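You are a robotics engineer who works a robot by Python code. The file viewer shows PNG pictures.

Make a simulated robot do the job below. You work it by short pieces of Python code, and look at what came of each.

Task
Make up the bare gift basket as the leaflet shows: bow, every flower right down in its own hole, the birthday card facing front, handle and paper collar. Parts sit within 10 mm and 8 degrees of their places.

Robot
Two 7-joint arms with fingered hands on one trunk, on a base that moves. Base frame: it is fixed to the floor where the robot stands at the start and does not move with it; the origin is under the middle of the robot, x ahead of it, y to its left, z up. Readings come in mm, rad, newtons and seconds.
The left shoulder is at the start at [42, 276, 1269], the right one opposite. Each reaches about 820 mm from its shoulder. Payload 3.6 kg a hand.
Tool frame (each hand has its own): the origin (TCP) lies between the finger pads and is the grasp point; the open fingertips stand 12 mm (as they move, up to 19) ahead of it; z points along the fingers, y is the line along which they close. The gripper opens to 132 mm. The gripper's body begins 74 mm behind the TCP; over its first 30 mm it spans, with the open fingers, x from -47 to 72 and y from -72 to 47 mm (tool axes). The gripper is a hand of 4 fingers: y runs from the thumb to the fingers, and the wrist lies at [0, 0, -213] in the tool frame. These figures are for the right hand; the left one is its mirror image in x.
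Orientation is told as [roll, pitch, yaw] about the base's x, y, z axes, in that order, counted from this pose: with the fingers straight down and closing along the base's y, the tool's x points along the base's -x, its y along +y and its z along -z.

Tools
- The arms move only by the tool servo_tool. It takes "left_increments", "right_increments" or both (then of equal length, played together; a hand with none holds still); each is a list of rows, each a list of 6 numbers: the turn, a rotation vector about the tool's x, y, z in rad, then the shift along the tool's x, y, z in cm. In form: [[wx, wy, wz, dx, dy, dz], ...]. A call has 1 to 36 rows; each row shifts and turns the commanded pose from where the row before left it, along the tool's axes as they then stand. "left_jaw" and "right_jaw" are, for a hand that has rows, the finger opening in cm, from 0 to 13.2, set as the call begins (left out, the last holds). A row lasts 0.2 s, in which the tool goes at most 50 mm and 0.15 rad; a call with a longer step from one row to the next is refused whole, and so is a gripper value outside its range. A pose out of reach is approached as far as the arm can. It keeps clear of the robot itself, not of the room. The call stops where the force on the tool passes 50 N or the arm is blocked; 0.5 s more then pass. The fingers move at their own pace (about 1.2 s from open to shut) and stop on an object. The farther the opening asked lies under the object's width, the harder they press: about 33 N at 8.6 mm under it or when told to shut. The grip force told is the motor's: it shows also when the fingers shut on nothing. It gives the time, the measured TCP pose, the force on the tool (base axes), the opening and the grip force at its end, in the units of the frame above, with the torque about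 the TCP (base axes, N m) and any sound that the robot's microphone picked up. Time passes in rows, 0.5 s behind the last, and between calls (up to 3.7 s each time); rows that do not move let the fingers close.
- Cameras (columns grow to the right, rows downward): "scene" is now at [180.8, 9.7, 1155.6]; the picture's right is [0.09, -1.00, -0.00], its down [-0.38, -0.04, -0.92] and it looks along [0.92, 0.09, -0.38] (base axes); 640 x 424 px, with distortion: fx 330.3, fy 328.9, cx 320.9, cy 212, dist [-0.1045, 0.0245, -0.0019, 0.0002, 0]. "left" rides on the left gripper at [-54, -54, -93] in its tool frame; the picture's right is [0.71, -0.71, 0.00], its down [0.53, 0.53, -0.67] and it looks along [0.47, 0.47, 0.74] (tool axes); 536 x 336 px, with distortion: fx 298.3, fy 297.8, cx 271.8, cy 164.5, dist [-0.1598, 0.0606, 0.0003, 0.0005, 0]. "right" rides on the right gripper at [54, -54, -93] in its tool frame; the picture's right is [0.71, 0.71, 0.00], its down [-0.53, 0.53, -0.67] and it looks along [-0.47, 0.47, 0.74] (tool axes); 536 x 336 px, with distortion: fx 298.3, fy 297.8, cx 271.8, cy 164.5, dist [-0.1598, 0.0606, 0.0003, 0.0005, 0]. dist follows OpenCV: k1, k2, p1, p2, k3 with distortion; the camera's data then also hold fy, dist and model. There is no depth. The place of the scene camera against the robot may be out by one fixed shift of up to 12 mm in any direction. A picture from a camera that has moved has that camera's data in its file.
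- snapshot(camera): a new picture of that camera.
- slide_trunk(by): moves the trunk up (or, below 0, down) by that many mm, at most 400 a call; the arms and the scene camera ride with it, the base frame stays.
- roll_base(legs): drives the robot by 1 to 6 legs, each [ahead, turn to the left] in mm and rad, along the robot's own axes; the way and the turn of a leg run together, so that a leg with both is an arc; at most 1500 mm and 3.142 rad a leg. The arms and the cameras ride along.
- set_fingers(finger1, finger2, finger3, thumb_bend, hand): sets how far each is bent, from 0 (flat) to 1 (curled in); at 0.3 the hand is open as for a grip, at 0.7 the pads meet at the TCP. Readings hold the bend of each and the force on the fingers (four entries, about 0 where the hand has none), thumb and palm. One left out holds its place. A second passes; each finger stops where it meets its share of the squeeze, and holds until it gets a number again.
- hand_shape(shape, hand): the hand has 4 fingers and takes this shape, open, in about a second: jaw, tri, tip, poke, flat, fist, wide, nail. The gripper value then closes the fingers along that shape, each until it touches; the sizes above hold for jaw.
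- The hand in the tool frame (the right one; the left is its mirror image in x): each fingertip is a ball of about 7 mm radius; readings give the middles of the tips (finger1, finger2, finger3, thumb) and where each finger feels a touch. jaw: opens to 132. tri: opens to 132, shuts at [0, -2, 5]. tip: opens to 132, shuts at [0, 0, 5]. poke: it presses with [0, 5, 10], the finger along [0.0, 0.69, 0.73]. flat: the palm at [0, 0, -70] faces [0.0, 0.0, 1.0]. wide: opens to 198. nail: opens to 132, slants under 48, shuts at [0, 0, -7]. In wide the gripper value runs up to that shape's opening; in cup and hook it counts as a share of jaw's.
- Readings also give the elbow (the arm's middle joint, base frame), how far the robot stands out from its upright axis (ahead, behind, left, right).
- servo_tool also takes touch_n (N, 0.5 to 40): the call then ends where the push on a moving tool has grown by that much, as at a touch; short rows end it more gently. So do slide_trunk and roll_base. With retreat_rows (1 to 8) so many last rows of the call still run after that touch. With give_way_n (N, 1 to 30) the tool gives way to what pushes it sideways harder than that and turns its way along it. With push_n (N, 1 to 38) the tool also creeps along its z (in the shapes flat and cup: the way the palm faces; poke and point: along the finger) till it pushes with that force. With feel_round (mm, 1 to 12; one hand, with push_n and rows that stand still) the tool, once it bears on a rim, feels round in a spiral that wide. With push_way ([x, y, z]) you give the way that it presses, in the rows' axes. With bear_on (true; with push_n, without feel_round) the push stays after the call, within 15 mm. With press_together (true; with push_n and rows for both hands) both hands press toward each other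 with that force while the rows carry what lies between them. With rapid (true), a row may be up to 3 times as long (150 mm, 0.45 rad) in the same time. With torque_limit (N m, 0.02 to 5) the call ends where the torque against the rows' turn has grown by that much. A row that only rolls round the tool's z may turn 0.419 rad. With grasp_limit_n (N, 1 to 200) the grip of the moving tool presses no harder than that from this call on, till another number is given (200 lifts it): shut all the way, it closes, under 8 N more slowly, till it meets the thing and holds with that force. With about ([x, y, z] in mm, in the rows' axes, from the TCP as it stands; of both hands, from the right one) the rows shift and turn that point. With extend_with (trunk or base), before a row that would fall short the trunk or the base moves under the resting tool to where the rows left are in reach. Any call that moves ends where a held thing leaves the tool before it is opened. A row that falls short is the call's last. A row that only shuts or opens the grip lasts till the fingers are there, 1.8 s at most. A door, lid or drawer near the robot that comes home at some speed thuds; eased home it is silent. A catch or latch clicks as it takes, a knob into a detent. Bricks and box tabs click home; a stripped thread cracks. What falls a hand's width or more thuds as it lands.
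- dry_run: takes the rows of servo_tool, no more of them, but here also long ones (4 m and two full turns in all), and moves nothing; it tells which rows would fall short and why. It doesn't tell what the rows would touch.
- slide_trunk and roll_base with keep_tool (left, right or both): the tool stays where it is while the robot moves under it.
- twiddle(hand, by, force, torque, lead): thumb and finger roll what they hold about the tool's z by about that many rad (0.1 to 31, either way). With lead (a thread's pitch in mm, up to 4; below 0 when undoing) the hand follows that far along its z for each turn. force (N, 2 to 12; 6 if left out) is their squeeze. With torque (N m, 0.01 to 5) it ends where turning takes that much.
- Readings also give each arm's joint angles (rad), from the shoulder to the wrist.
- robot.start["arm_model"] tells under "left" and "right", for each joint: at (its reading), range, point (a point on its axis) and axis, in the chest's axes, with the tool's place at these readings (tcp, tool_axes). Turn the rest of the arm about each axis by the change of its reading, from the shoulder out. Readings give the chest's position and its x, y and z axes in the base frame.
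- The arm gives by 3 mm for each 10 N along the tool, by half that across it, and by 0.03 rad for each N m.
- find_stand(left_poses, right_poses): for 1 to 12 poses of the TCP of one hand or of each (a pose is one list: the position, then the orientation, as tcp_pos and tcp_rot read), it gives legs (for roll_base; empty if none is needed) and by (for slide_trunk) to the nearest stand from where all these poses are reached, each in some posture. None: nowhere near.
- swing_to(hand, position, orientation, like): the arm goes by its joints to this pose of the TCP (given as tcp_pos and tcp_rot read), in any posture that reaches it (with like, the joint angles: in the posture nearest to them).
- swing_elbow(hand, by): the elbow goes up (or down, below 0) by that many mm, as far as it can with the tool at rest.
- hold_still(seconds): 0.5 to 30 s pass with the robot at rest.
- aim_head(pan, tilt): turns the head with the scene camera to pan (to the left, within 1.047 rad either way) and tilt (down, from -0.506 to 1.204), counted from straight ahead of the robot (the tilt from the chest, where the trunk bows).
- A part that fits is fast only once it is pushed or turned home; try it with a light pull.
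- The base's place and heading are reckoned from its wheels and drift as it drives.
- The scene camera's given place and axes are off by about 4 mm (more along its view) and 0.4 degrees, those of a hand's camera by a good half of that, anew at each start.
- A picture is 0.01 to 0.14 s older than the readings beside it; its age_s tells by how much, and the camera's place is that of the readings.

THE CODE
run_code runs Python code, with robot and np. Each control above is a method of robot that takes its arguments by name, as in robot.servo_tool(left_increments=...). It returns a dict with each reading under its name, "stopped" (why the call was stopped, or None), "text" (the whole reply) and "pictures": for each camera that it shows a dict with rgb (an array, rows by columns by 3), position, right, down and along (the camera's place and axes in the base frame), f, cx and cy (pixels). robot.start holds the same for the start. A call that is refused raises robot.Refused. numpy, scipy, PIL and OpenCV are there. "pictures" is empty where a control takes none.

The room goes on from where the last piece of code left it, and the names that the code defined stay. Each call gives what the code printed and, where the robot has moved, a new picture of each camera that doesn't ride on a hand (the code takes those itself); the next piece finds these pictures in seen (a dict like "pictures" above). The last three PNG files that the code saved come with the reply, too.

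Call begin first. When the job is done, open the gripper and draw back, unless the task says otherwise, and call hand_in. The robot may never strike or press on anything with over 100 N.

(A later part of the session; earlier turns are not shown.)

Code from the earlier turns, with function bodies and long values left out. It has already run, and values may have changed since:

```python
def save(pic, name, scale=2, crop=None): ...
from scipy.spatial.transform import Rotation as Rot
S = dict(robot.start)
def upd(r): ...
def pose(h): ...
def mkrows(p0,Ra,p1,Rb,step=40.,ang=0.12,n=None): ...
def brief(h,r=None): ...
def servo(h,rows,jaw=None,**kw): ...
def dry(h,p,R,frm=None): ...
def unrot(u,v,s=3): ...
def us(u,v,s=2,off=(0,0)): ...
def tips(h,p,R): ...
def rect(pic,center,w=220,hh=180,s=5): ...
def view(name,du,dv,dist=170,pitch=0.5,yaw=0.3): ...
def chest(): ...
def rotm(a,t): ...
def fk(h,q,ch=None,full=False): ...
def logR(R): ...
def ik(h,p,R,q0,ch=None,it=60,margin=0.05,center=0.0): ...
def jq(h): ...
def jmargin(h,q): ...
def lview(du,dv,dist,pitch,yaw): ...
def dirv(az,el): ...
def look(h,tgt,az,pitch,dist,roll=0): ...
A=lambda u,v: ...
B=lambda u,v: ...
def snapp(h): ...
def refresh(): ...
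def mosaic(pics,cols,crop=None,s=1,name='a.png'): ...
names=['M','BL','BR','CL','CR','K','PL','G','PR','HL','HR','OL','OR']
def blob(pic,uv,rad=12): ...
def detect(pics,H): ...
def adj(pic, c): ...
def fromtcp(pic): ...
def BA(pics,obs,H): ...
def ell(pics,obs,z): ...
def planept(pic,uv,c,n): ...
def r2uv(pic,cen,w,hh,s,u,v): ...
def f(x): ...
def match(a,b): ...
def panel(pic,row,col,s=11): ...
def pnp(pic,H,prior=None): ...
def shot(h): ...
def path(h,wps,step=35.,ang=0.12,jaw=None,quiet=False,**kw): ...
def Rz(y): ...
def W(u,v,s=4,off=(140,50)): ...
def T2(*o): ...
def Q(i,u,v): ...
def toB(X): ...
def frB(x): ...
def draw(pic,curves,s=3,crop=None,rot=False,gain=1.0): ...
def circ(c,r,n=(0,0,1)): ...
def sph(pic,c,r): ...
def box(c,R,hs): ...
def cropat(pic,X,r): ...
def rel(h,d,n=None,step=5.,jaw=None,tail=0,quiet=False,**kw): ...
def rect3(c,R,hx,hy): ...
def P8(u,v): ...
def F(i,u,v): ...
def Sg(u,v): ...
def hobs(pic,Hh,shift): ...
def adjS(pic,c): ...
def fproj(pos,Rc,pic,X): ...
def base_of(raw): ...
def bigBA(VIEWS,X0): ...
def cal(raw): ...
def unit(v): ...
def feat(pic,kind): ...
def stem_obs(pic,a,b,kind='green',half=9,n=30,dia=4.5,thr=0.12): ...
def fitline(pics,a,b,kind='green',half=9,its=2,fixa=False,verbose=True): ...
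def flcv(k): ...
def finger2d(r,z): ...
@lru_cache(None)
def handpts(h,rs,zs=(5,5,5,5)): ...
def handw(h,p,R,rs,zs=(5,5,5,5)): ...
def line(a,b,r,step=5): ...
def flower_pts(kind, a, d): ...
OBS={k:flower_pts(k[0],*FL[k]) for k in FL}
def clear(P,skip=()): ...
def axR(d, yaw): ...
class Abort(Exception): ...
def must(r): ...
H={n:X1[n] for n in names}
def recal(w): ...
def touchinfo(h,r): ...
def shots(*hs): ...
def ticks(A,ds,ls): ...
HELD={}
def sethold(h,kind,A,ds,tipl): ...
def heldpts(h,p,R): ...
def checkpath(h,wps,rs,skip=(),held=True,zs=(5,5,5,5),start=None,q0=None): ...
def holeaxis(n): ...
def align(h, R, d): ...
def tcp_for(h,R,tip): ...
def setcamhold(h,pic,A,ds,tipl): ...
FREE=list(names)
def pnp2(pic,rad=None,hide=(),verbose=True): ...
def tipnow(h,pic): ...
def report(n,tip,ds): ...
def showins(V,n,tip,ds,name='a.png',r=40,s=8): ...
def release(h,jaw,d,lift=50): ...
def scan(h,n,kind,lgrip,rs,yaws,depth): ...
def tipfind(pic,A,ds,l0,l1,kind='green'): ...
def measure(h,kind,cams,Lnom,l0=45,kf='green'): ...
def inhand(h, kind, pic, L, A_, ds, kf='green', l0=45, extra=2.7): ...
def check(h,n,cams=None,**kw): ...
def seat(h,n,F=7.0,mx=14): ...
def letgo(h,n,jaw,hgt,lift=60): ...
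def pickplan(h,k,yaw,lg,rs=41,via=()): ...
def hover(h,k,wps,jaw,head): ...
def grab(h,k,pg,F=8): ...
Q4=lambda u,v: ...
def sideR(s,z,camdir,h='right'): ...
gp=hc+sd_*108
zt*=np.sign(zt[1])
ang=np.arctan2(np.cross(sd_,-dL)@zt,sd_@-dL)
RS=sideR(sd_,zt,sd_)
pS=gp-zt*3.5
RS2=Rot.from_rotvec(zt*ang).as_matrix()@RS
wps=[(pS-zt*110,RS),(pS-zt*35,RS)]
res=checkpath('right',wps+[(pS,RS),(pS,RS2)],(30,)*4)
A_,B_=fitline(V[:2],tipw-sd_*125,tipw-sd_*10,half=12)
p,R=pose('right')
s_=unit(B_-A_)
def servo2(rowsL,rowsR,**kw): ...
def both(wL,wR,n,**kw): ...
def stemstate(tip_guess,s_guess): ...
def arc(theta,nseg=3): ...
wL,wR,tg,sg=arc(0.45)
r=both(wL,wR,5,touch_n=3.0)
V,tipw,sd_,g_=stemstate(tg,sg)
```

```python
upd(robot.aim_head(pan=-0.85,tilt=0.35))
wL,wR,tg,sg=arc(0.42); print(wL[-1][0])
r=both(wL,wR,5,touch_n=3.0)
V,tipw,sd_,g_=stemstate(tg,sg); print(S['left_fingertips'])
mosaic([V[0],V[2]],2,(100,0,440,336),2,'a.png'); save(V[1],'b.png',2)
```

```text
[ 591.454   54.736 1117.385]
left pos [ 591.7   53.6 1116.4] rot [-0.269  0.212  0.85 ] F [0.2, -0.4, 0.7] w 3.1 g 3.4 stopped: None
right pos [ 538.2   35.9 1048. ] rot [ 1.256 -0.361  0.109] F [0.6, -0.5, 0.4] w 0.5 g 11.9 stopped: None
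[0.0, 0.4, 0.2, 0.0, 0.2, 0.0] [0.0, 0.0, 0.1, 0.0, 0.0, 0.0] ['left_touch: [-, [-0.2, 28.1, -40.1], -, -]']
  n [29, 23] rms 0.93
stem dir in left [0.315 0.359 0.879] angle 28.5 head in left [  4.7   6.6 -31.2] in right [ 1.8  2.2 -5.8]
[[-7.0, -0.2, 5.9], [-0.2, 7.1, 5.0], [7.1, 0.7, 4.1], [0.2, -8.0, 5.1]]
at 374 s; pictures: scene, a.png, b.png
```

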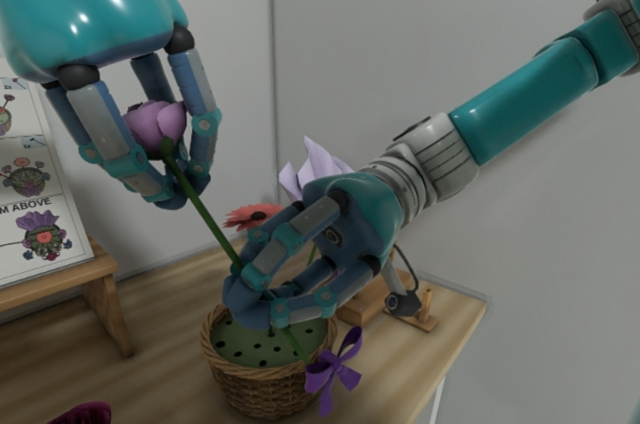

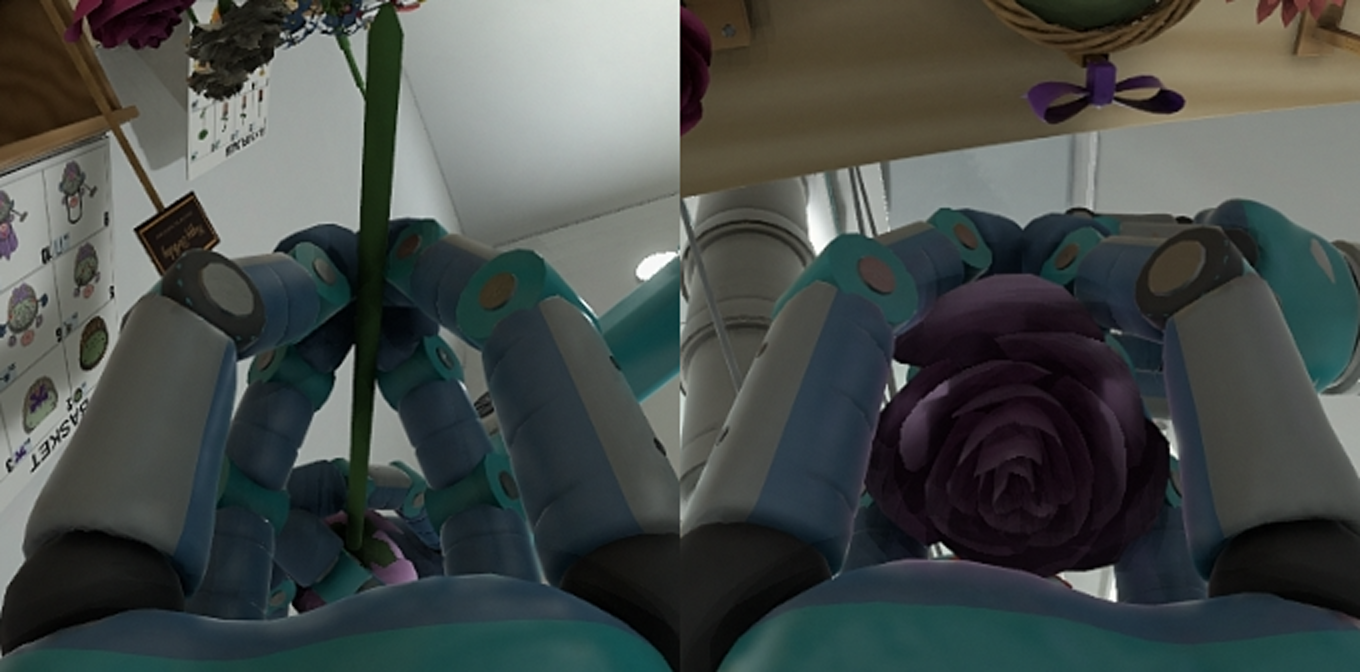

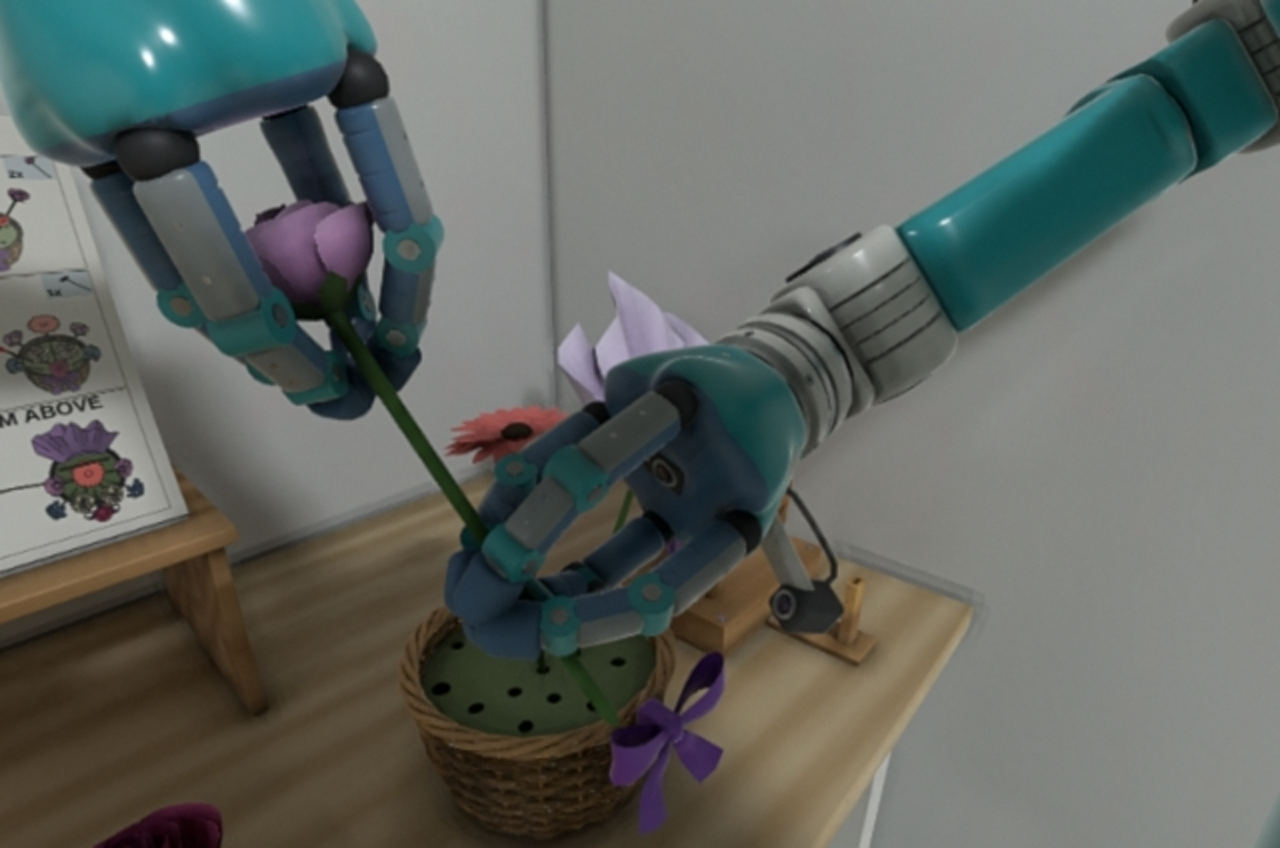

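```python
servo('left',[[0]*6]*6,2.1); print(S['left_fingertips'],S['left_finger forces'],S['stopped'])
V,tipw,sd_,g_=stemstate(tipw,sd_)
wL,wR,tg,sg=arc(0.3); print(wL[-1][0])
r=both(wL,wR,4,touch_n=3.0)
V,tipw,sd_,g_=stemstate(tg,sg); print(S['left_fingertips'])
mosaic([V[0],V[2]],2,(100,0,440,336),2,'a.png'); save(V[1],'b.png',2)
```

```text
[[-18.3, 0.6, 5.9], [0.3, 16.7, 5.2], [16.5, 0.4, 4.7], [0.3, -17.3, 6.3]] [0.1, 0.0, 0.1, 0.1, 0.0, 0.0] None
  n [30, 23] rms 0.94
stem dir in left [0.378 0.36  0.853] angle 31.4 head in left [ -3.3   5.6 -27.6] in right [ 0.4  1.2 -5.4]
[ 560.988   54.12  1127.275]
left pos [ 560.2   55.1 1128. ] rot [-0.27   0.21   0.849] F [-1.2, 0.6, 0.4] w 19.6 g 0.0 stopped: None
right pos [ 538.5   34.9 1048. ] rot [ 1.237 -0.642  0.219] F [-0.3, -0.1, -0.8] w 0.5 g 11.6 stopped: None
[0.1, 0.2, 0.1, 0.1, 0.1, 0.1] [0.0, 0.1, 0.1, 0.0, 0.0, 0.1] []
  n [30, 26] rms 0.66
stem dir in left [0.189 0.177 0.966] angle 15.0 head in left [ -1.3   3.5 -26.8] in right [ 1.8  3.1 -7.1]
[[-18.3, 0.6, 5.9], [0.3, 16.7, 5.2], [16.5, 0.4, 4.7], [0.3, -17.3, 6.3]]
at 380 s; pictures: scene, a.png, b.png
```

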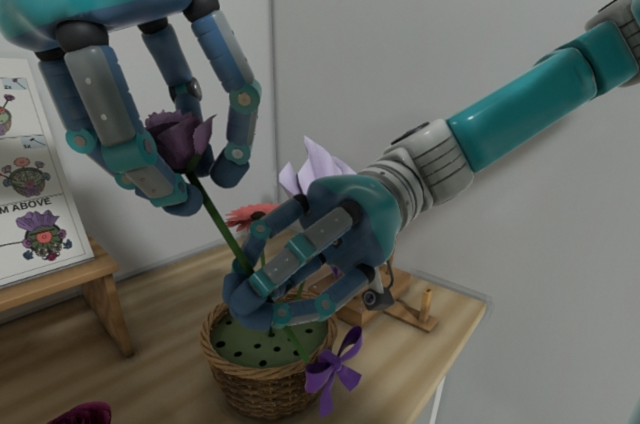

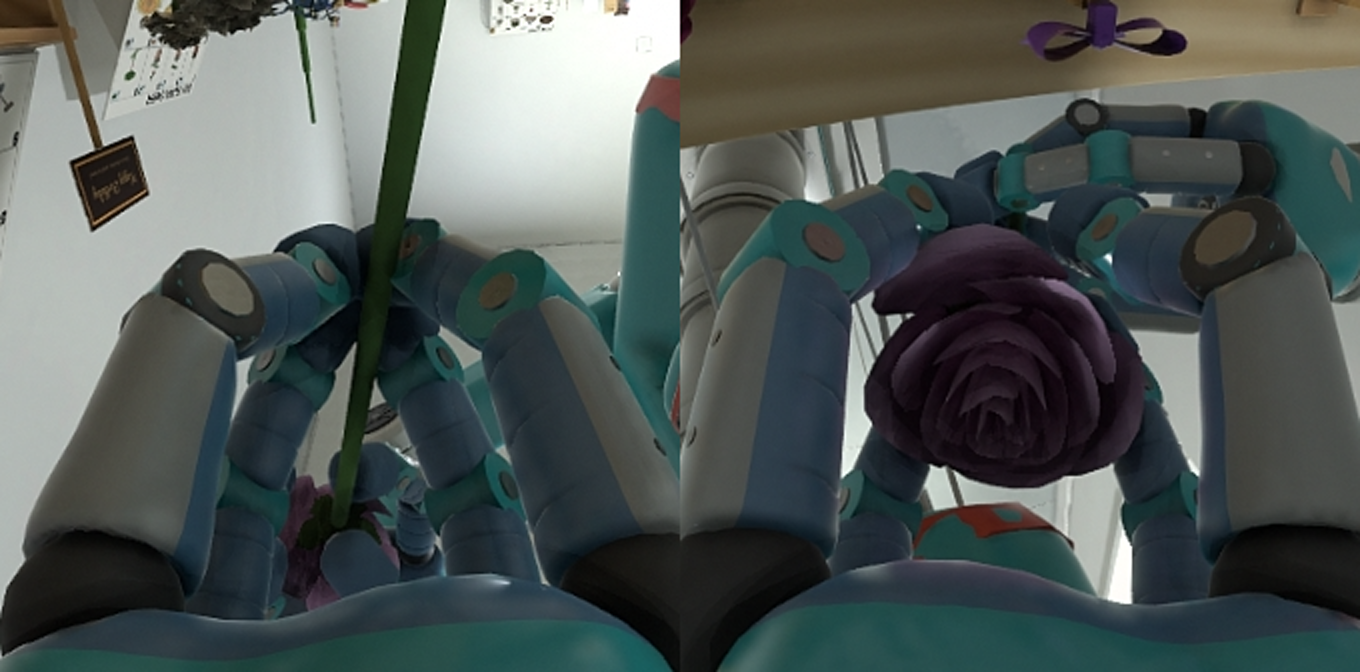

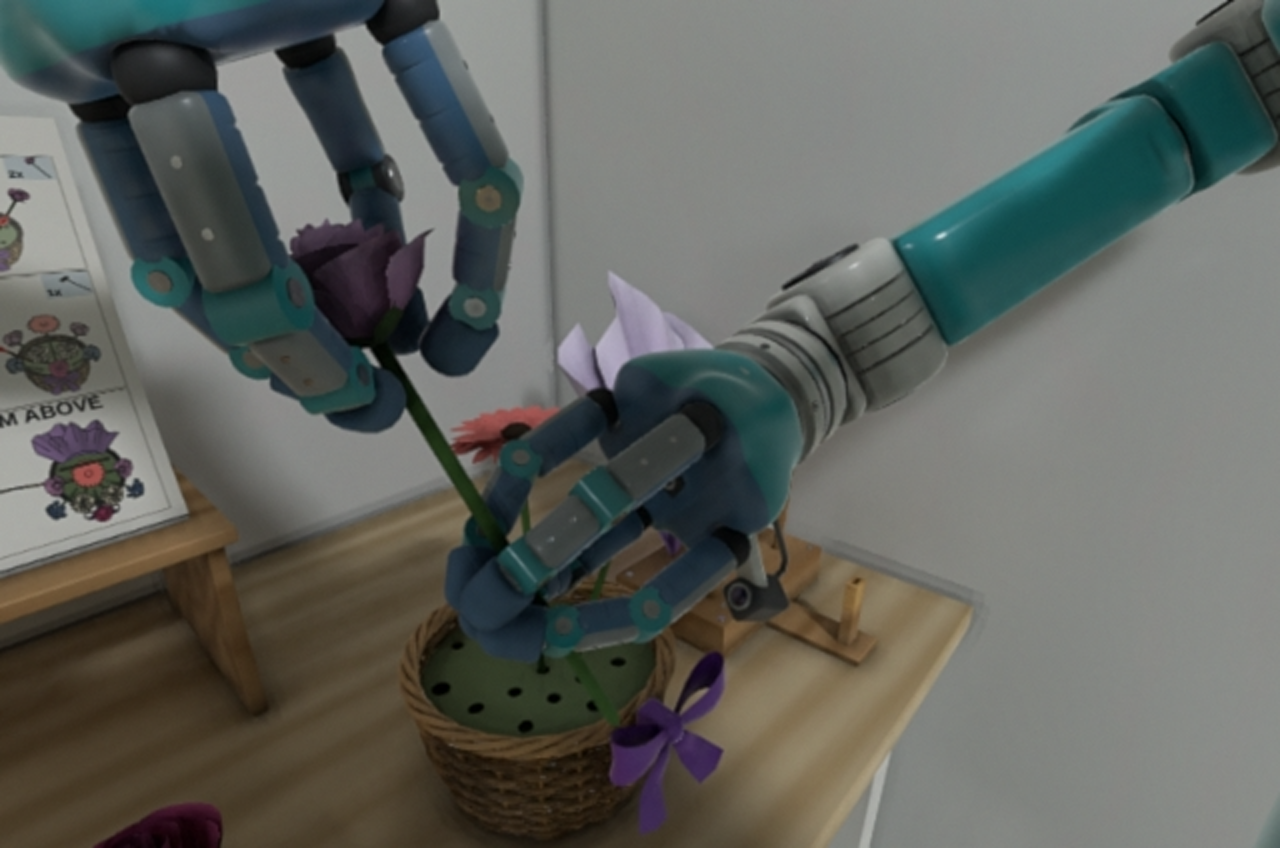

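```python
wL,wR,tg,sg=arc(0.3); print(wL[-1][0])
r=both(wL,wR,4,touch_n=3.0)
V,tipw,sd_,g_=stemstate(tg,sg)
pL,RL=pose('left'); gL=RL.T@(g_-pL); print('guide in left',gL)
rel('left',RL@[gL[0],gL[1],0],step=3,tail=1)
r=servo('left',[[0]*6]*14,0.0,grasp_limit_n=12); brief('left'); print(S['left_fingertips'],S['left_finger forces'],touchinfo('left',r))
V,tipw,sd_,g_=stemstate(tipw,sd_)
mosaic([V[0],V[2]],2,(100,0,440,336),2,'a.png'); save(V[1],'b.png',2)
```

```text
[ 527.593   51.979 1130.527]
left pos [ 526.3   52.8 1132.2] rot [-0.27   0.21   0.849] F [-0.3, 0.5, 0.0] w 19.6 g 0.1 stopped: None
right pos [ 538.2   36.2 1049.5] rot [ 1.162 -0.928  0.374] F [1.1, 0.2, -0.2] w 0.5 g 12.0 stopped: None
[0.0, 0.1, 0.0, 0.1, 0.1, 0.1] [0.0, 0.0, 0.0, 0.0, 0.0, 0.1] []
  n [28, 20] rms 1.72
stem dir in left [-0.019 -0.034  0.999] angle 2.2 head in left [ -2.    3.4 -25. ] in right [ 1.4  3.  -8.5]
guide in left [-4.02  -0.375 84.167]
left moved [ 3.6  3.  -3.2] at [ 530.1   55.9 1128.8] F [-0.8, -0.2, 0.3] ff [0.1, 0.2, 0.0, 0.0, 0.1, 0.1] w 19.6 g 0.0 stop None
left pos [ 530.1   55.9 1129. ] rot [-0.268  0.21   0.849] F [0.4, -1.0, 0.3] w 13.3 g 12.1 stopped: None
[[-6.4, 0.3, 1.4], [-0.6, 5.7, 0.1], [5.6, -0.2, 2.2], [0.0, -7.7, 1.9]] [9.7, 4.1, 9.1, 0.1, 5.8, 0.0] ['left_touch: [[-3.4, 0.3, 2.0], [-0.3, 0.3, 1.3], [1.8, -0.2, 2.5], [0.2, -3.5, 1.9]]']
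  n [30, 21] rms 1.03
stem dir in left [ 0.022 -0.041  0.999] angle 2.7 head in left [ -0.2  -0.1 -27.1] in right [ -0.9   1.6 -12. ]
at 388 s; pictures: scene, a.png, b.png
```

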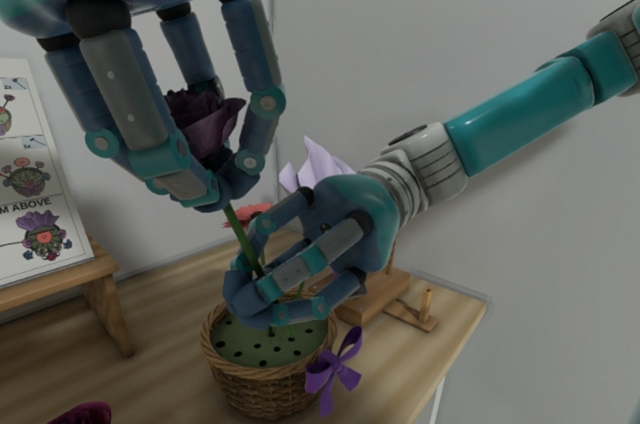

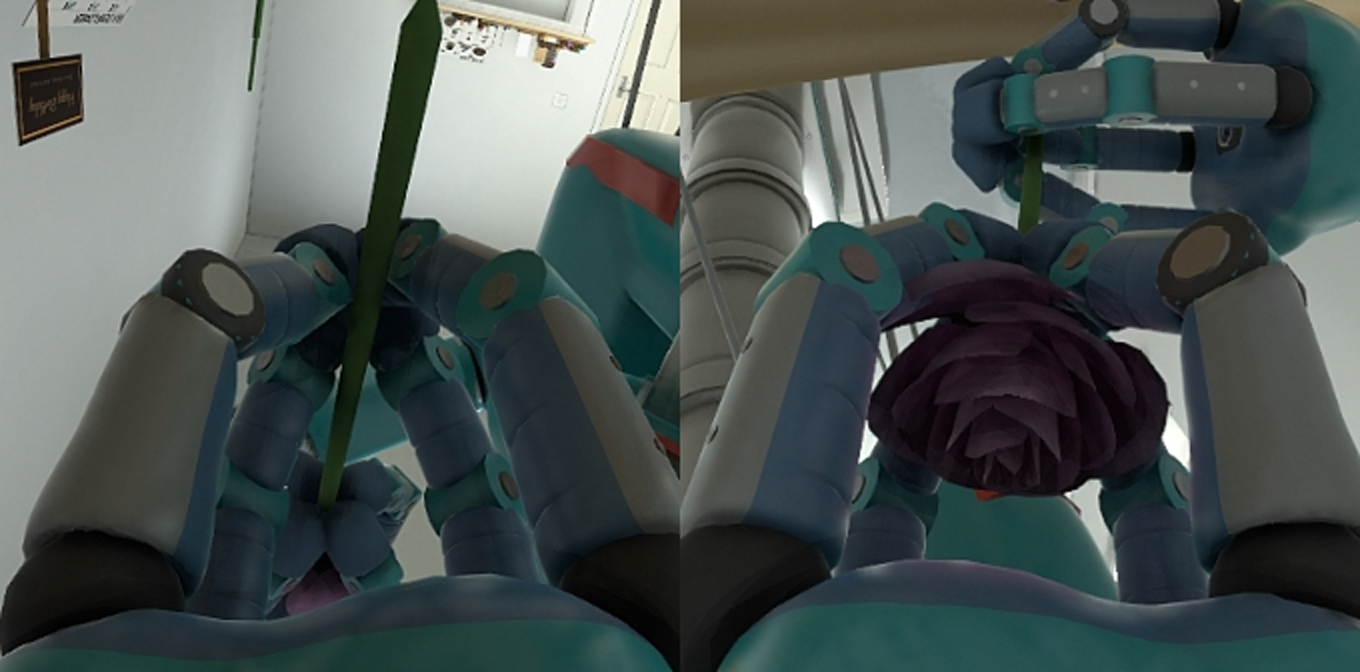

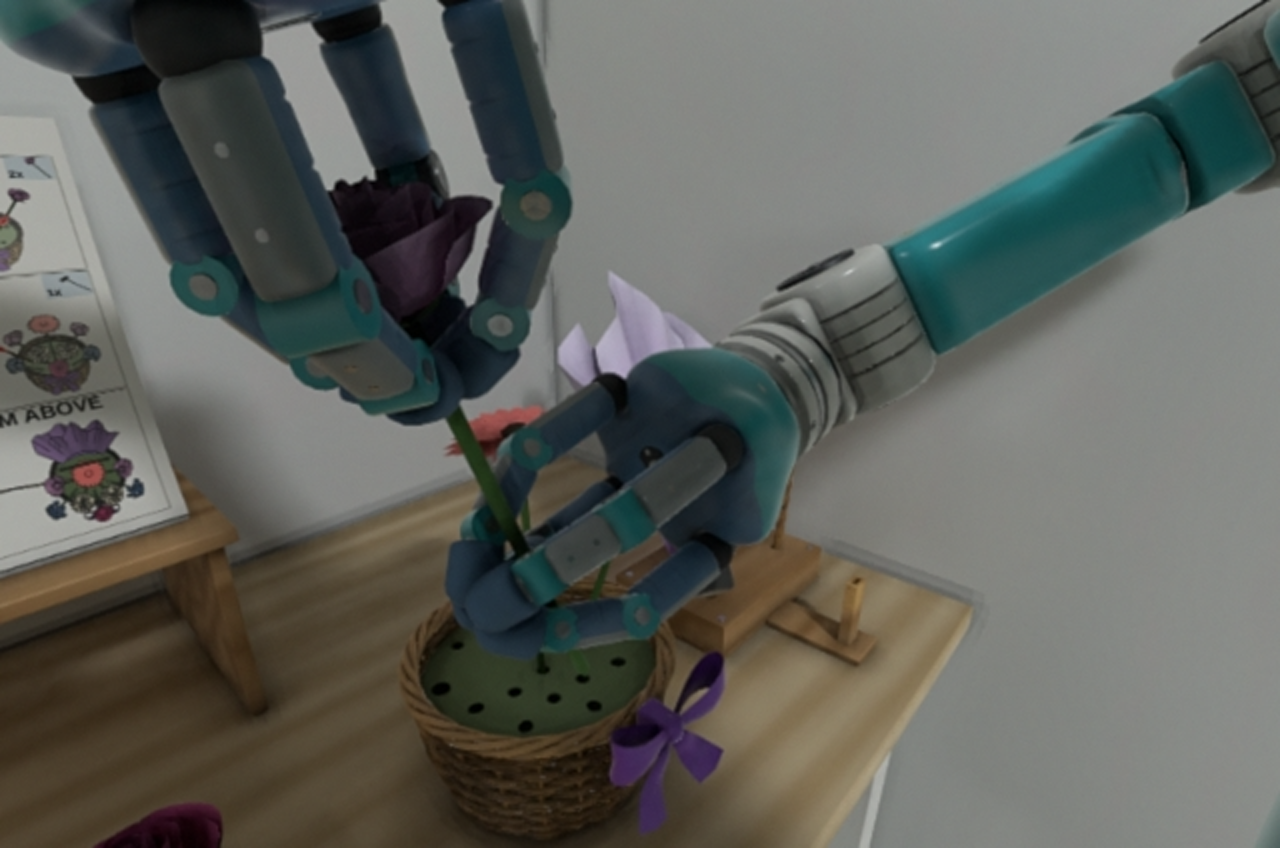

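```python
r=servo('right',[[0]*6]*8,4.5); brief('right')
pR,RR=pose('right'); r=rel('right',-RR[:,2]*75,step=8)
if r['stopped']: r=rel('right',pR-RR[:,2]*75-pose('right')[0],step=8)
r=upd(robot.hold_still(seconds=1.0)); print(S['left_fingertips'],S['left_finger forces'],touchinfo('left',r))
HELD['left']={'grip':np.mean(S['left_fingertips'],0)}
V,A_,ds=measure('left','P',('left','scene','right'),140.,l0=30)
```

```text
right pos [ 537.9   36.3 1049.3] rot [ 1.163 -0.925  0.373] F [-0.1, 0.9, 0.3] w 43.2 g 0.0 stopped: None
right moved [  4.7 -74.1  18.2] at [ 542.6  -37.8 1067.5] F [-0.5, -0.1, 0.2] ff [0.0, 0.1, 0.1, 0.0, 0.0, 0.1] w 43.2 g 0.1 stop None
[[-6.4, 0.3, 1.4], [0.0, 6.8, 2.9], [5.7, 0.0, 2.0], [0.0, -7.7, 1.9]] [10.2, 3.6, 10.3, 0.0, 6.6, 0.0] ['left_touch: [[-3.5, -1.0, 1.4], [0.6, 1.2, 1.9], [0.7, 0.7, 1.6], [0.2, -3.0, 2.6]]']
  n [30, 29, 29] rms 0.39
  line in tool [ 0.2 -2.8 30. ] [  2.7  -6.7 128. ] at grip [-0.5 -1.8  5. ]
  tip z [151.0, 150.5, 130.8] nominal 140.0
at 395 s; pictures: scene, a.png
```

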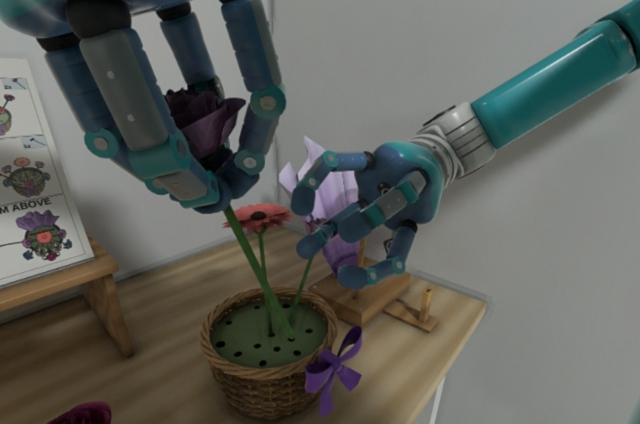

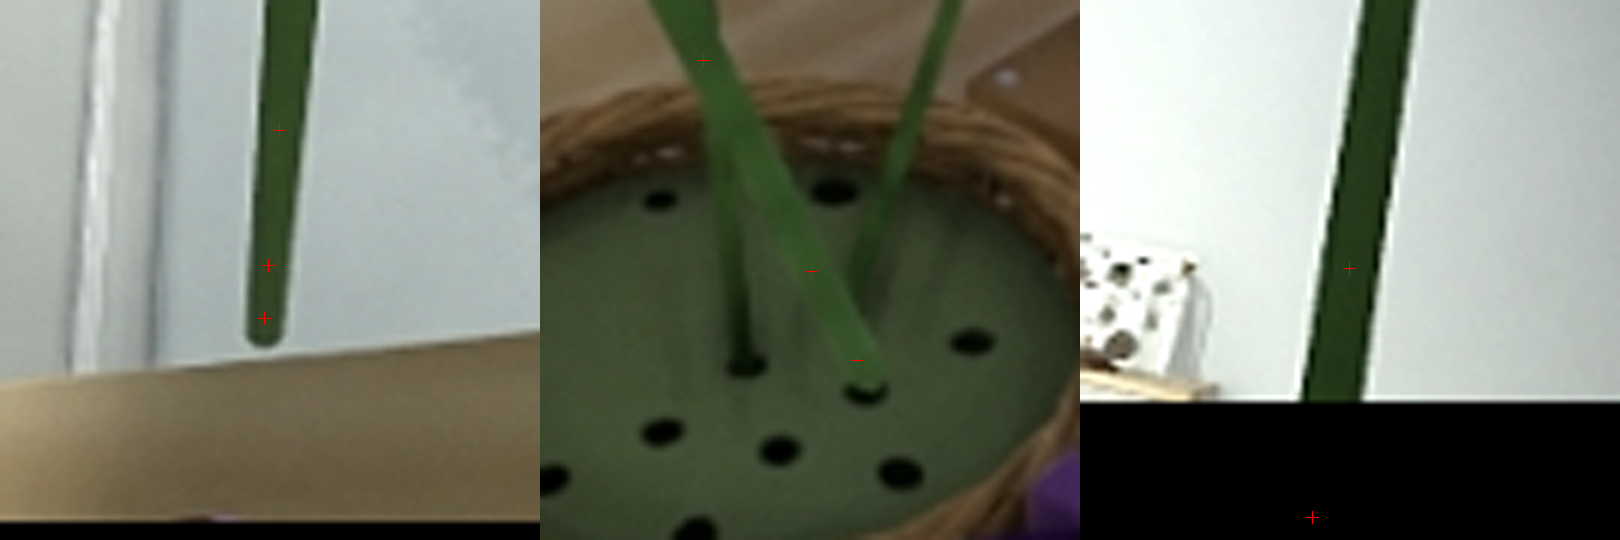

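```python
h='left'; inhand(h,'P',V[0],148,A_,ds,l0=30,extra=3.0); del OBS['Lhand']
pR,RR=pose('right')
wR=[(pR-RR[:,2]*50+[-10,0,20],RR),([540,-220,1150],Rz(1.4))]
res=checkpath('right',wR,(30,)*4); assert min(r[0] for r in res)>10
must(path('right',wR,step=25))
n='PL'; d=holeaxis(n); RI=align(h,axR(d,0.875),d); pre=tcp_for(h,RI,H[n]+d*15)
wps=[(pre+d*50+[-25,0,10],RI),(pre+d*20,RI),(pre,RI)]
res=checkpath(h,wps+[(pre-d*53,RI)],(7,)*4); print(clear(handw(h,pre-d*53,RI,(37,)*4))); assert min(r[0] for r in res)>4
upd(robot.aim_head(pan=-0.75,tilt=0.6))
must(path(h,wps[:1],step=20)); must(path(h,wps[1:],step=10))
V,hgt,lat=check(h,n)
```

```text
in hand: tip [  2.6  -7.4 147.8] ax [ 0.019 -0.05   0.999] plane off 0.1 n 30
   [ 534.  -84. 1098.] (53.3, 'pG') ikerr 0.0 jm 0.34 q [ 0.51  1.87 -1.09  2.15  0.09  0.98 -0.03] wrist [ 543. -291. 1149.]
   [ 540. -220. 1150.] (78.8, 'pG') ikerr 0.0 jm 0.23 q [ 0.6   2.14 -0.5   2.29 -1.07  1.35  0.79] wrist [ 540. -220. 1363.]
right at [ 539.9 -221.6 1152.2] err [-0.1 -1.6  2.2] angerr 0.29 F [-0.3, -0.8, 0.4] w 43.6 stop None q [ 0.62  2.14 -0.51  2.27 -1.05  1.37  0.78]
   [ 624.   43. 1085.] (45.0, 'rim') ikerr 0.0 jm 0.56 q [ 1.88  0.16 -1.51  1.35 -1.27  1.01  0.72] wrist [ 612.  114. 1285.]
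   [ 652.   31. 1048.] (33.7, 'rim') ikerr 0.0 jm 0.46 q [ 1.8   0.06 -1.53  1.16 -1.28  1.    0.6 ] wrist [ 640.  102. 1248.]
   [ 653.   24. 1029.] (26.2, 'pG') ikerr 0.0 jm 0.42 q [ 1.78  0.01 -1.55  1.1  -1.29  0.98  0.59] wrist [ 641.   95. 1229.]
   [657.   4. 980.] (13.5, 'pG') ikerr 0.0 jm 0.28 q [ 1.7  -0.12 -1.59  0.92 -1.31  0.95  0.51] wrist [ 646.   75. 1180.]
(3.7, 'pG')
left at [ 623.8   41.9 1084.6] err [-0.4 -0.6 -0.6] angerr 0.37 F [-0.6, 1.1, 0.6] w 13.3 stop None q [ 1.88  0.16 -1.5   1.35 -1.27  1.02  0.73]
left at [ 655.    22.4 1029.2] err [ 1.8 -1.2  0.1] angerr 0.25 F [0.3, -0.6, -0.2] w 13.3 stop None q [ 1.78  0.01 -1.54  1.09 -1.29  1.    0.58]
  pnp left ['M', 'BL', 'BR', 'CL', 'CR', 'K', 'PL'] rms px 0.14 shift [-0.2  0.8  1.3]
  pnp scene ['M', 'BR', 'CL', 'CR', 'K'] rms px 0.11 shift [0.1 0.2 0.1]
tip above hole 16.5 lateral [ 0.7 -0.5  0.3] angle err 0.4
   scene sees stem off by [ 0.2  0.7 -0.3] first/last 0.4 1.2 30
at 404 s; pictures: scene, a.png
```

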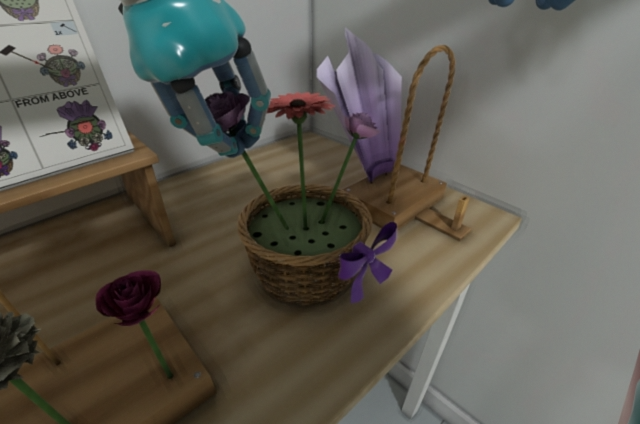

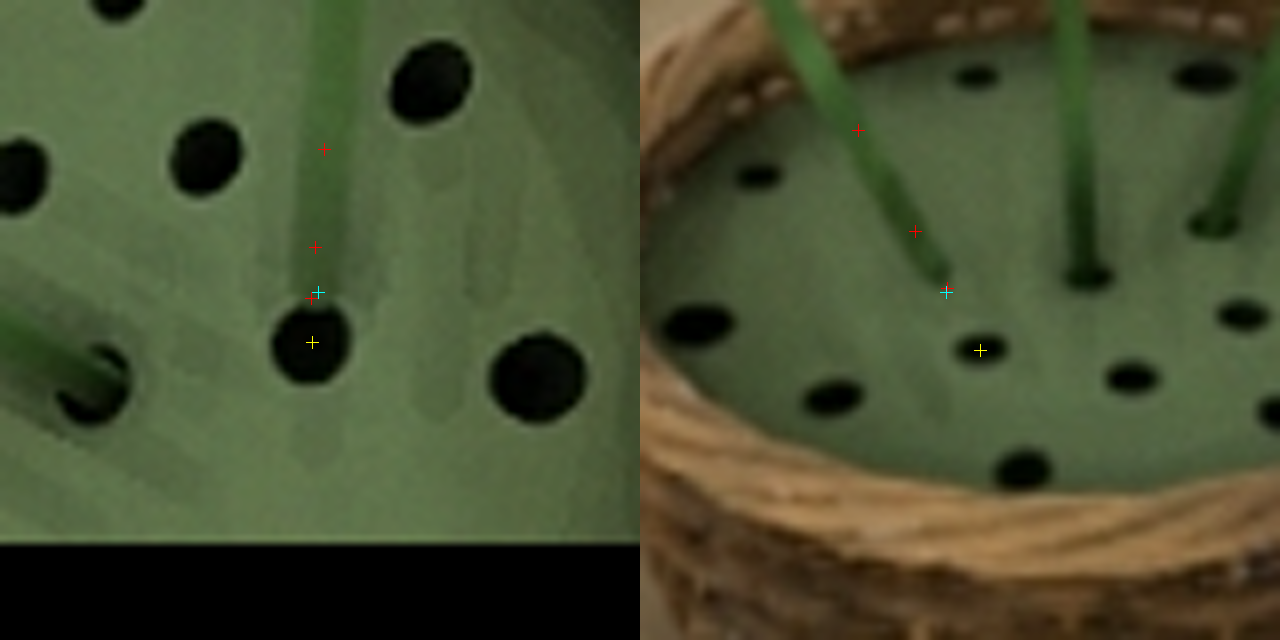

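```python
def insert(h,n,hgt,lat,depth):
    d=holeaxis(n)
    if np.linalg.norm(lat)>1.5:
        rel(h,-lat-d*(hgt-6),step=4,tail=1); V,hgt,lat=check(h,n)
        if np.linalg.norm(lat)>2.5: raise Abort('off')
    if np.linalg.norm(lat)>0.7: rel(h,-lat,step=2,tail=1,quiet=True)
    if n in FREE: FREE.remove(n)
    r=rel(h,-d*(hgt+depth+8),step=2.5,touch_n=3.0)
    V,hgt,lat=check(h,n,name='b.png',r=60,s=6); brief(h); return hgt,lat
hgt,lat=insert(h,n,hgt,lat*0.5,38)
if hgt<-30: hgt=seat(h,n)
print(S['left_fingertips'],S['left_finger forces'])
```

```text
left moved [  0.6  -8.4 -18.5] at [ 655.6   14.  1011. ] F [0.6, -0.2, 0.3] ff [9.4, 2.9, 9.8, 0.1, 7.0, 0.0] w 12.7 g 12.3 stop None
  pnp left ['M', 'BL', 'BR', 'CL', 'CR', 'K'] rms px 0.24 shift [-0.   1.3  1.8]
  pnp scene ['BR', 'CR', 'K'] rms px 0.11 shift [ 0.2  0.3 -0. ]
tip above hole -3.7 lateral [ 0.8 -0.6  0.3] angle err 0.4
   scene sees stem off by [ 0.3  1.  -0.4] first/last 0.9 1.5 30
left pos [ 655.6   14.  1011. ] rot [-0.269  0.221  0.841] F [0.9, -0.1, -0.2] w 12.7 g 12.2 stopped: None
[[-6.4, 0.3, 1.4], [0.1, 6.6, 1.9], [5.7, 0.0, 2.0], [0.0, -6.6, 2.1]] [9.3, 2.9, 9.8, 0.0, 7.0, 0.0]
at 410 s; pictures: scene, b.png
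```

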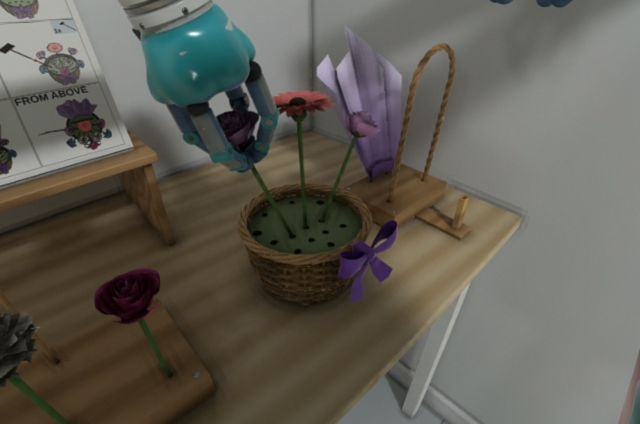

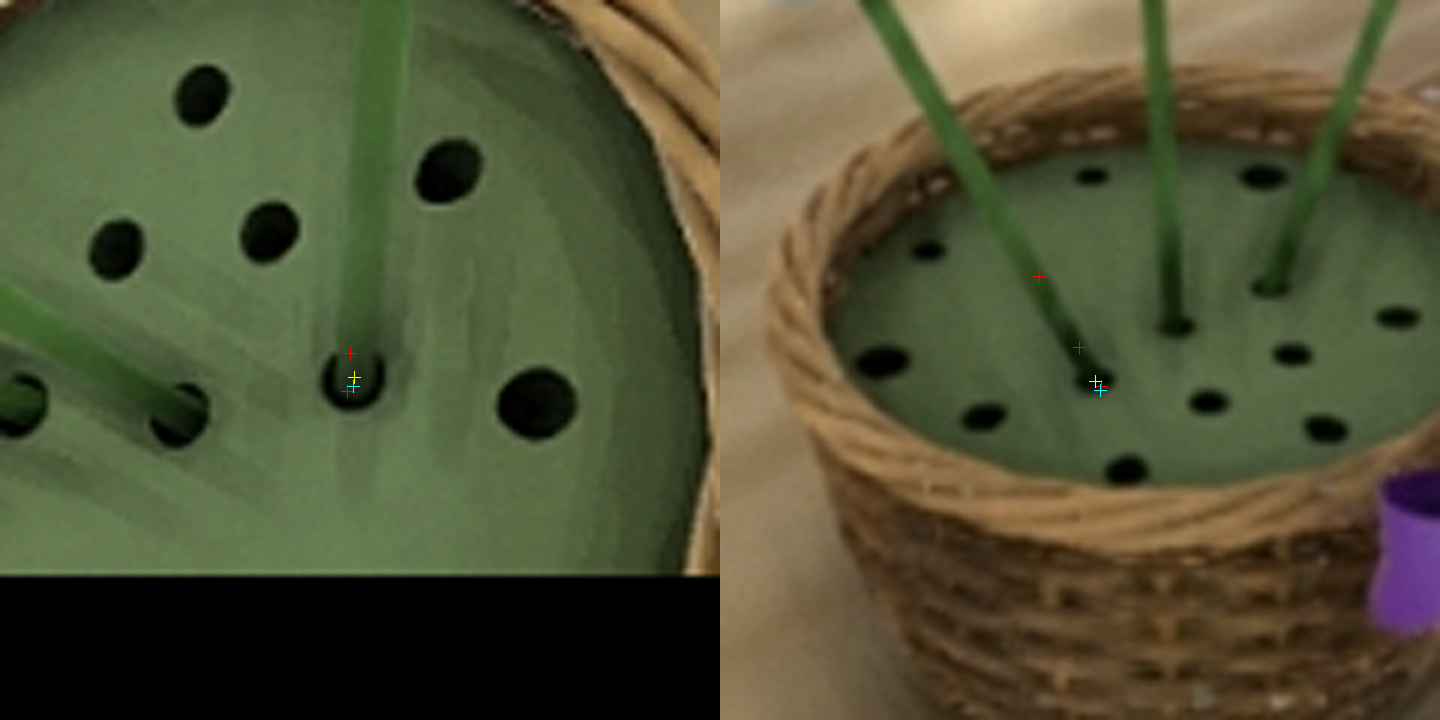

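```python
print(S['chest position'],jq('left'))
r=rel(h,-d*42,step=2.5,touch_n=3.0); print(r['text'])
```

```text
[230.3, 182.9, 1244.0] [ 1.637 -0.047 -1.382  1.038 -1.515  1.103  0.586]
  >> left hand out of reach, approached as far as the arm can: row 12 (row 12: the arm would meet the robot's body; short by 3.0 mm and 0.0 rad)
left moved [0. 0. 0.] at [ 655.6   14.  1011. ] F [-0.1, -0.3, 0.2] ff [9.7, 2.9, 10.1, 0.1, 7.0, 0.1] w 13.3 g 12.3 stop None
time_s: 412.6
left_tcp_pos: [655.6, 14.0, 1011.0]
left_tcp_rot: [-0.269, 0.221, 0.841]
left_wrist_force: [-0.1, -0.3, 0.2]
left_ft_torque: [0.01, 0.02, 0.0]
left_width: 13.3
left_grasp_force: 12.3
left_shape: jaw
left_bend: [0.71, 0.71, 0.72, 0.67]
left_finger forces: [9.7, 2.9, 10.1, 0.1, 7.0, 0.1]
left_fingertips: [[-6.4, 0.3, 1.4], [0.1, 6.6, 1.9], [5.7, 0.0, 2.0], [0.0, -6.6, 2.1]]
left_touch: [[-3.6, -0.2, 2.0], [0.7, 1.7, 0.9], [0.9, -0.1, 2.3], [0.5, -3.2, 2.0]]
left_joint angles: [1.637, -0.047, -1.382, 1.038, -1.515, 1.103, 0.586]
left_elbow: [537.8, 354.2, 1246.3]
left hand out of reach, approached as far as the arm can: row 12 (row 12: the arm would meet the robot's body; short by 3.0 mm and 0.0 rad)
right_tcp_pos: [540.0, -221.7, 1152.2]
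right_tcp_rot: [0.005, -0.003, 1.399]
right_wrist_force: [0.3, -0.7, 0.4]
right_ft_torque: [0.0, -0.02, 0.01]
right_width: 43.6
right_grasp_force: 0.1
right_shape: jaw
right_bend: [0.56, 0.56, 0.56, 0.57]
right_finger forces: [0.1, 0.0, 0.0, 0.1, 0.0, 0.0]
right_fingertips: [[29.1, 0.5, 6.1], [0.0, 28.9, 4.8], [-29.0, -0.5, 5.9], [-0.4, -28.7, 4.8]]
right_joint angles: [0.656, 2.136, -0.525, 2.271, -1.056, 1.389, 0.784]
right_elbow: [291.6, -364.6, 1404.5]
left joints allow a turn about the tool's z of: [3.491, 0.0]
trunk travel left (down, up): [-524.0, 151.0]
robot x, y, heading: [228.9, 185.4, 0.09]
stands out: [514.0, 255.0, 358.0, 630.0]
chest position: [230.3, 182.9, 1244.0]
chest axes: [[0.9958, 0.0913, -0.0078], [-0.0913, 0.9958, 0.0001], [0.0077, 0.0006, 1.0]]
head pan, tilt: [-0.75, 0.6]
at 413 s; pictures: scene
```

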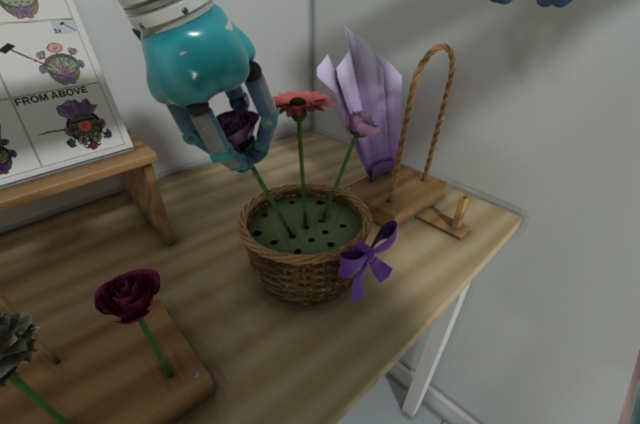

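```python
r=rel(h,d*18,step=3); print([l for l in r['text'].split('\n') if 'reach' in l])
p,R=pose(h); dry(h,p-d*56,R)
r=upd(robot.swing_elbow(hand='left',by=80)); print(S['left_elbow'],jq('left'),r['stopped'],pose(h)[0]-p)
p,R=pose(h); r=robot.dry_run(left_increments=[[0,0,0,*map(float,R.T@(-d)*0.3)]]*19); print(r['text'])
```

```text
left moved [-2.2  8.5 15.7] at [ 653.4   22.5 1026.7] F [0.2, -0.4, 0.5] ff [9.4, 2.6, 10.0, 0.0, 6.1, 0.0] w 14.5 g 12.5 stop None
[]
left hand would fall short: row 1 (row 1: the arm would meet the robot's body; short by 37.0 mm and 0.0 rad; no clear posture reaches the last pose from here; it does with the base 100.0 mm ahead and 0.0 to the left and the trunk moved by -300.0; it does with the tool turned by [-0.175, -0.192, 0.052] rad about the base axes; with extend_with the robot looks for a place from which the rows are in reach)
left fingertips at the last pose, as now bent (base frame): [[664.0, 6.0, 972.0], [653.0, 5.0, 973.0], [655.0, -4.0, 975.0], [664.0, -4.0, 977.0]]
[540.7, 358.5, 1288.2] [ 1.765  0.009 -1.531  1.098 -1.316  0.998  0.588] None [ 0.5 -0.4  0.3]
left hand would fall short: row 7, 9, 11, 15, 17, 18, 19 (row 7: the arm would meet the robot's body; short by 3.0 mm and 0.0 rad; no clear posture reaches the last pose from here; it does with the base 100.0 mm ahead and 0.0 to the left and the trunk moved by -300.0; it does with the tool turned by [-0.175, -0.192, 0.052] rad about the base axes; with extend_with the robot looks for a place from which the rows are in reach)
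left fingertips at the last pose, as now bent (base frame): [[663.0, 5.0, 971.0], [652.0, 4.0, 972.0], [654.0, -4.0, 974.0], [663.0, -5.0, 975.0]]
at 415 s; pictures: scene
```

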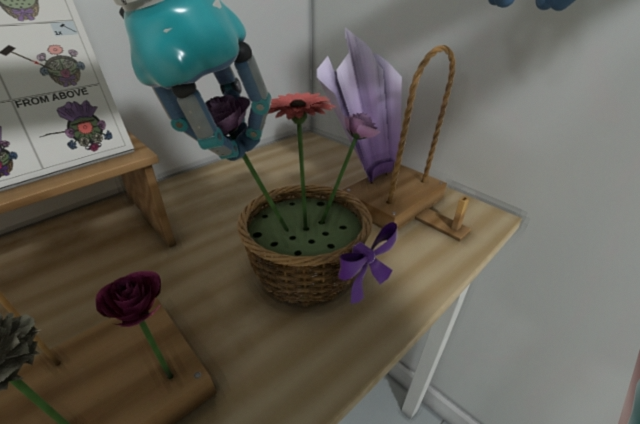

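```python
must(rel(h,d*40,step=8))
r=upd(robot.roll_base(legs=[[0,-0.25]],keep_tool='left')); print(r['stopped'],S['robot x, y, heading'],S['left_tcp_pos'],jq('left'),S['right_elbow'],S['right_tcp_pos'])
upd(robot.aim_head(pan=-0.45,tilt=0.65))
V=shots('left','scene')
mosaic([draw(w,[(H[m],(255,0,0)) for m in names],4,cropat(w,H['G'],90),gain=1.5) for w in V],2,None,1,'a.png')
```

```text
left moved [-3.  15.3 37.4] at [ 650.9   37.4 1064.4] F [-0.2, -0.2, -0.5] ff [9.4, 3.0, 9.8, 0.1, 6.1, 0.0] w 13.1 g 12.1 stop None
None [226.8, 193.5, -0.151] [650.2, 40.5, 1064.7] [ 1.799  0.382 -1.578  1.503 -1.377  0.96   0.902] [153.6, -347.1, 1413.2] [431.8, -284.3, 1151.8]
at 422 s; pictures: scene, a.png
```

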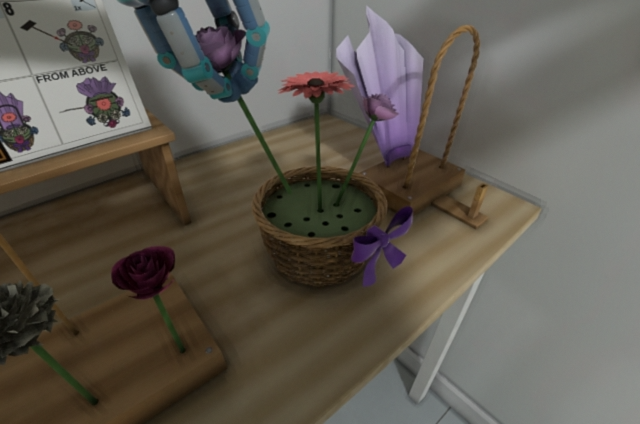

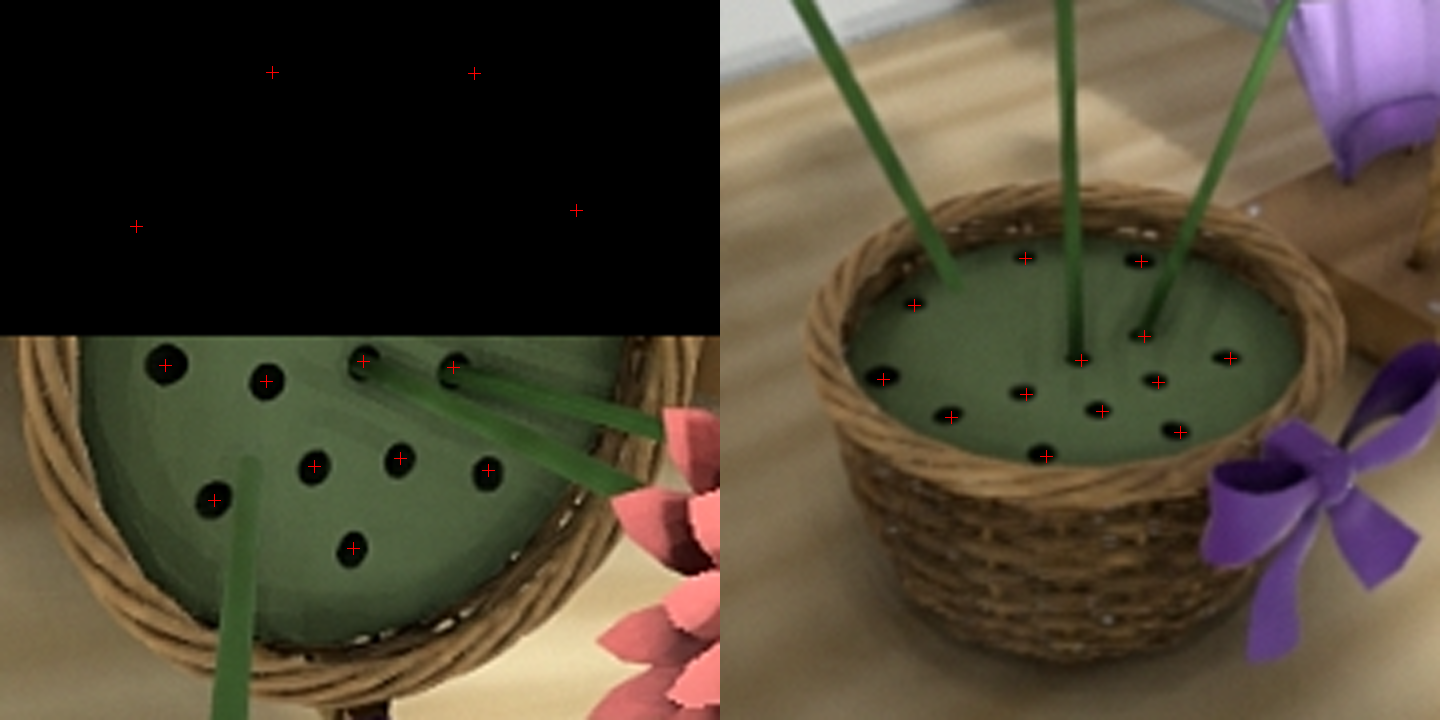

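```python
def dryline(h,v,step=3.):
    p,R=pose(h); n_=int(np.ceil(np.linalg.norm(v)/step)); r=robot.dry_run(**{h+'_increments':[[0,0,0,*map(float,R.T@np.array(v)/n_/10)]]*n_}); t=r['text'].split('\n')[0]; print(t); return 'every row' in t
FREE.append('PL')
must(path(h,[(pre,RI)],step=10))
V,hgt,lat=check(h,n); dryline(h,-d*62)
```

```text
left at [ 655.    23.3 1028.1] err [ 1.8 -0.3 -1. ] angerr 0.15 F [0.2, -0.3, 0.3] w 13.2 stop None q [ 1.74  0.3  -1.61  1.4  -1.41  0.92  0.88]
  pnp left ['M', 'BL', 'BR', 'CL', 'CR', 'K', 'PL'] rms px 0.12 shift [-1.2  0.3  1.3]
  pnp scene ['BR', 'CL', 'CR', 'K', 'PL'] rms px 0.08 shift [-0.9 -0.2  0. ]
tip above hole 15.1 lateral [ 0.8 -0.7  0.4] angle err 0.3
   scene sees stem off by [ 0.4  1.4 -0.5] first/last 1.3 1.7 30
every row is in reach
at 424 s; pictures: scene, a.png
```

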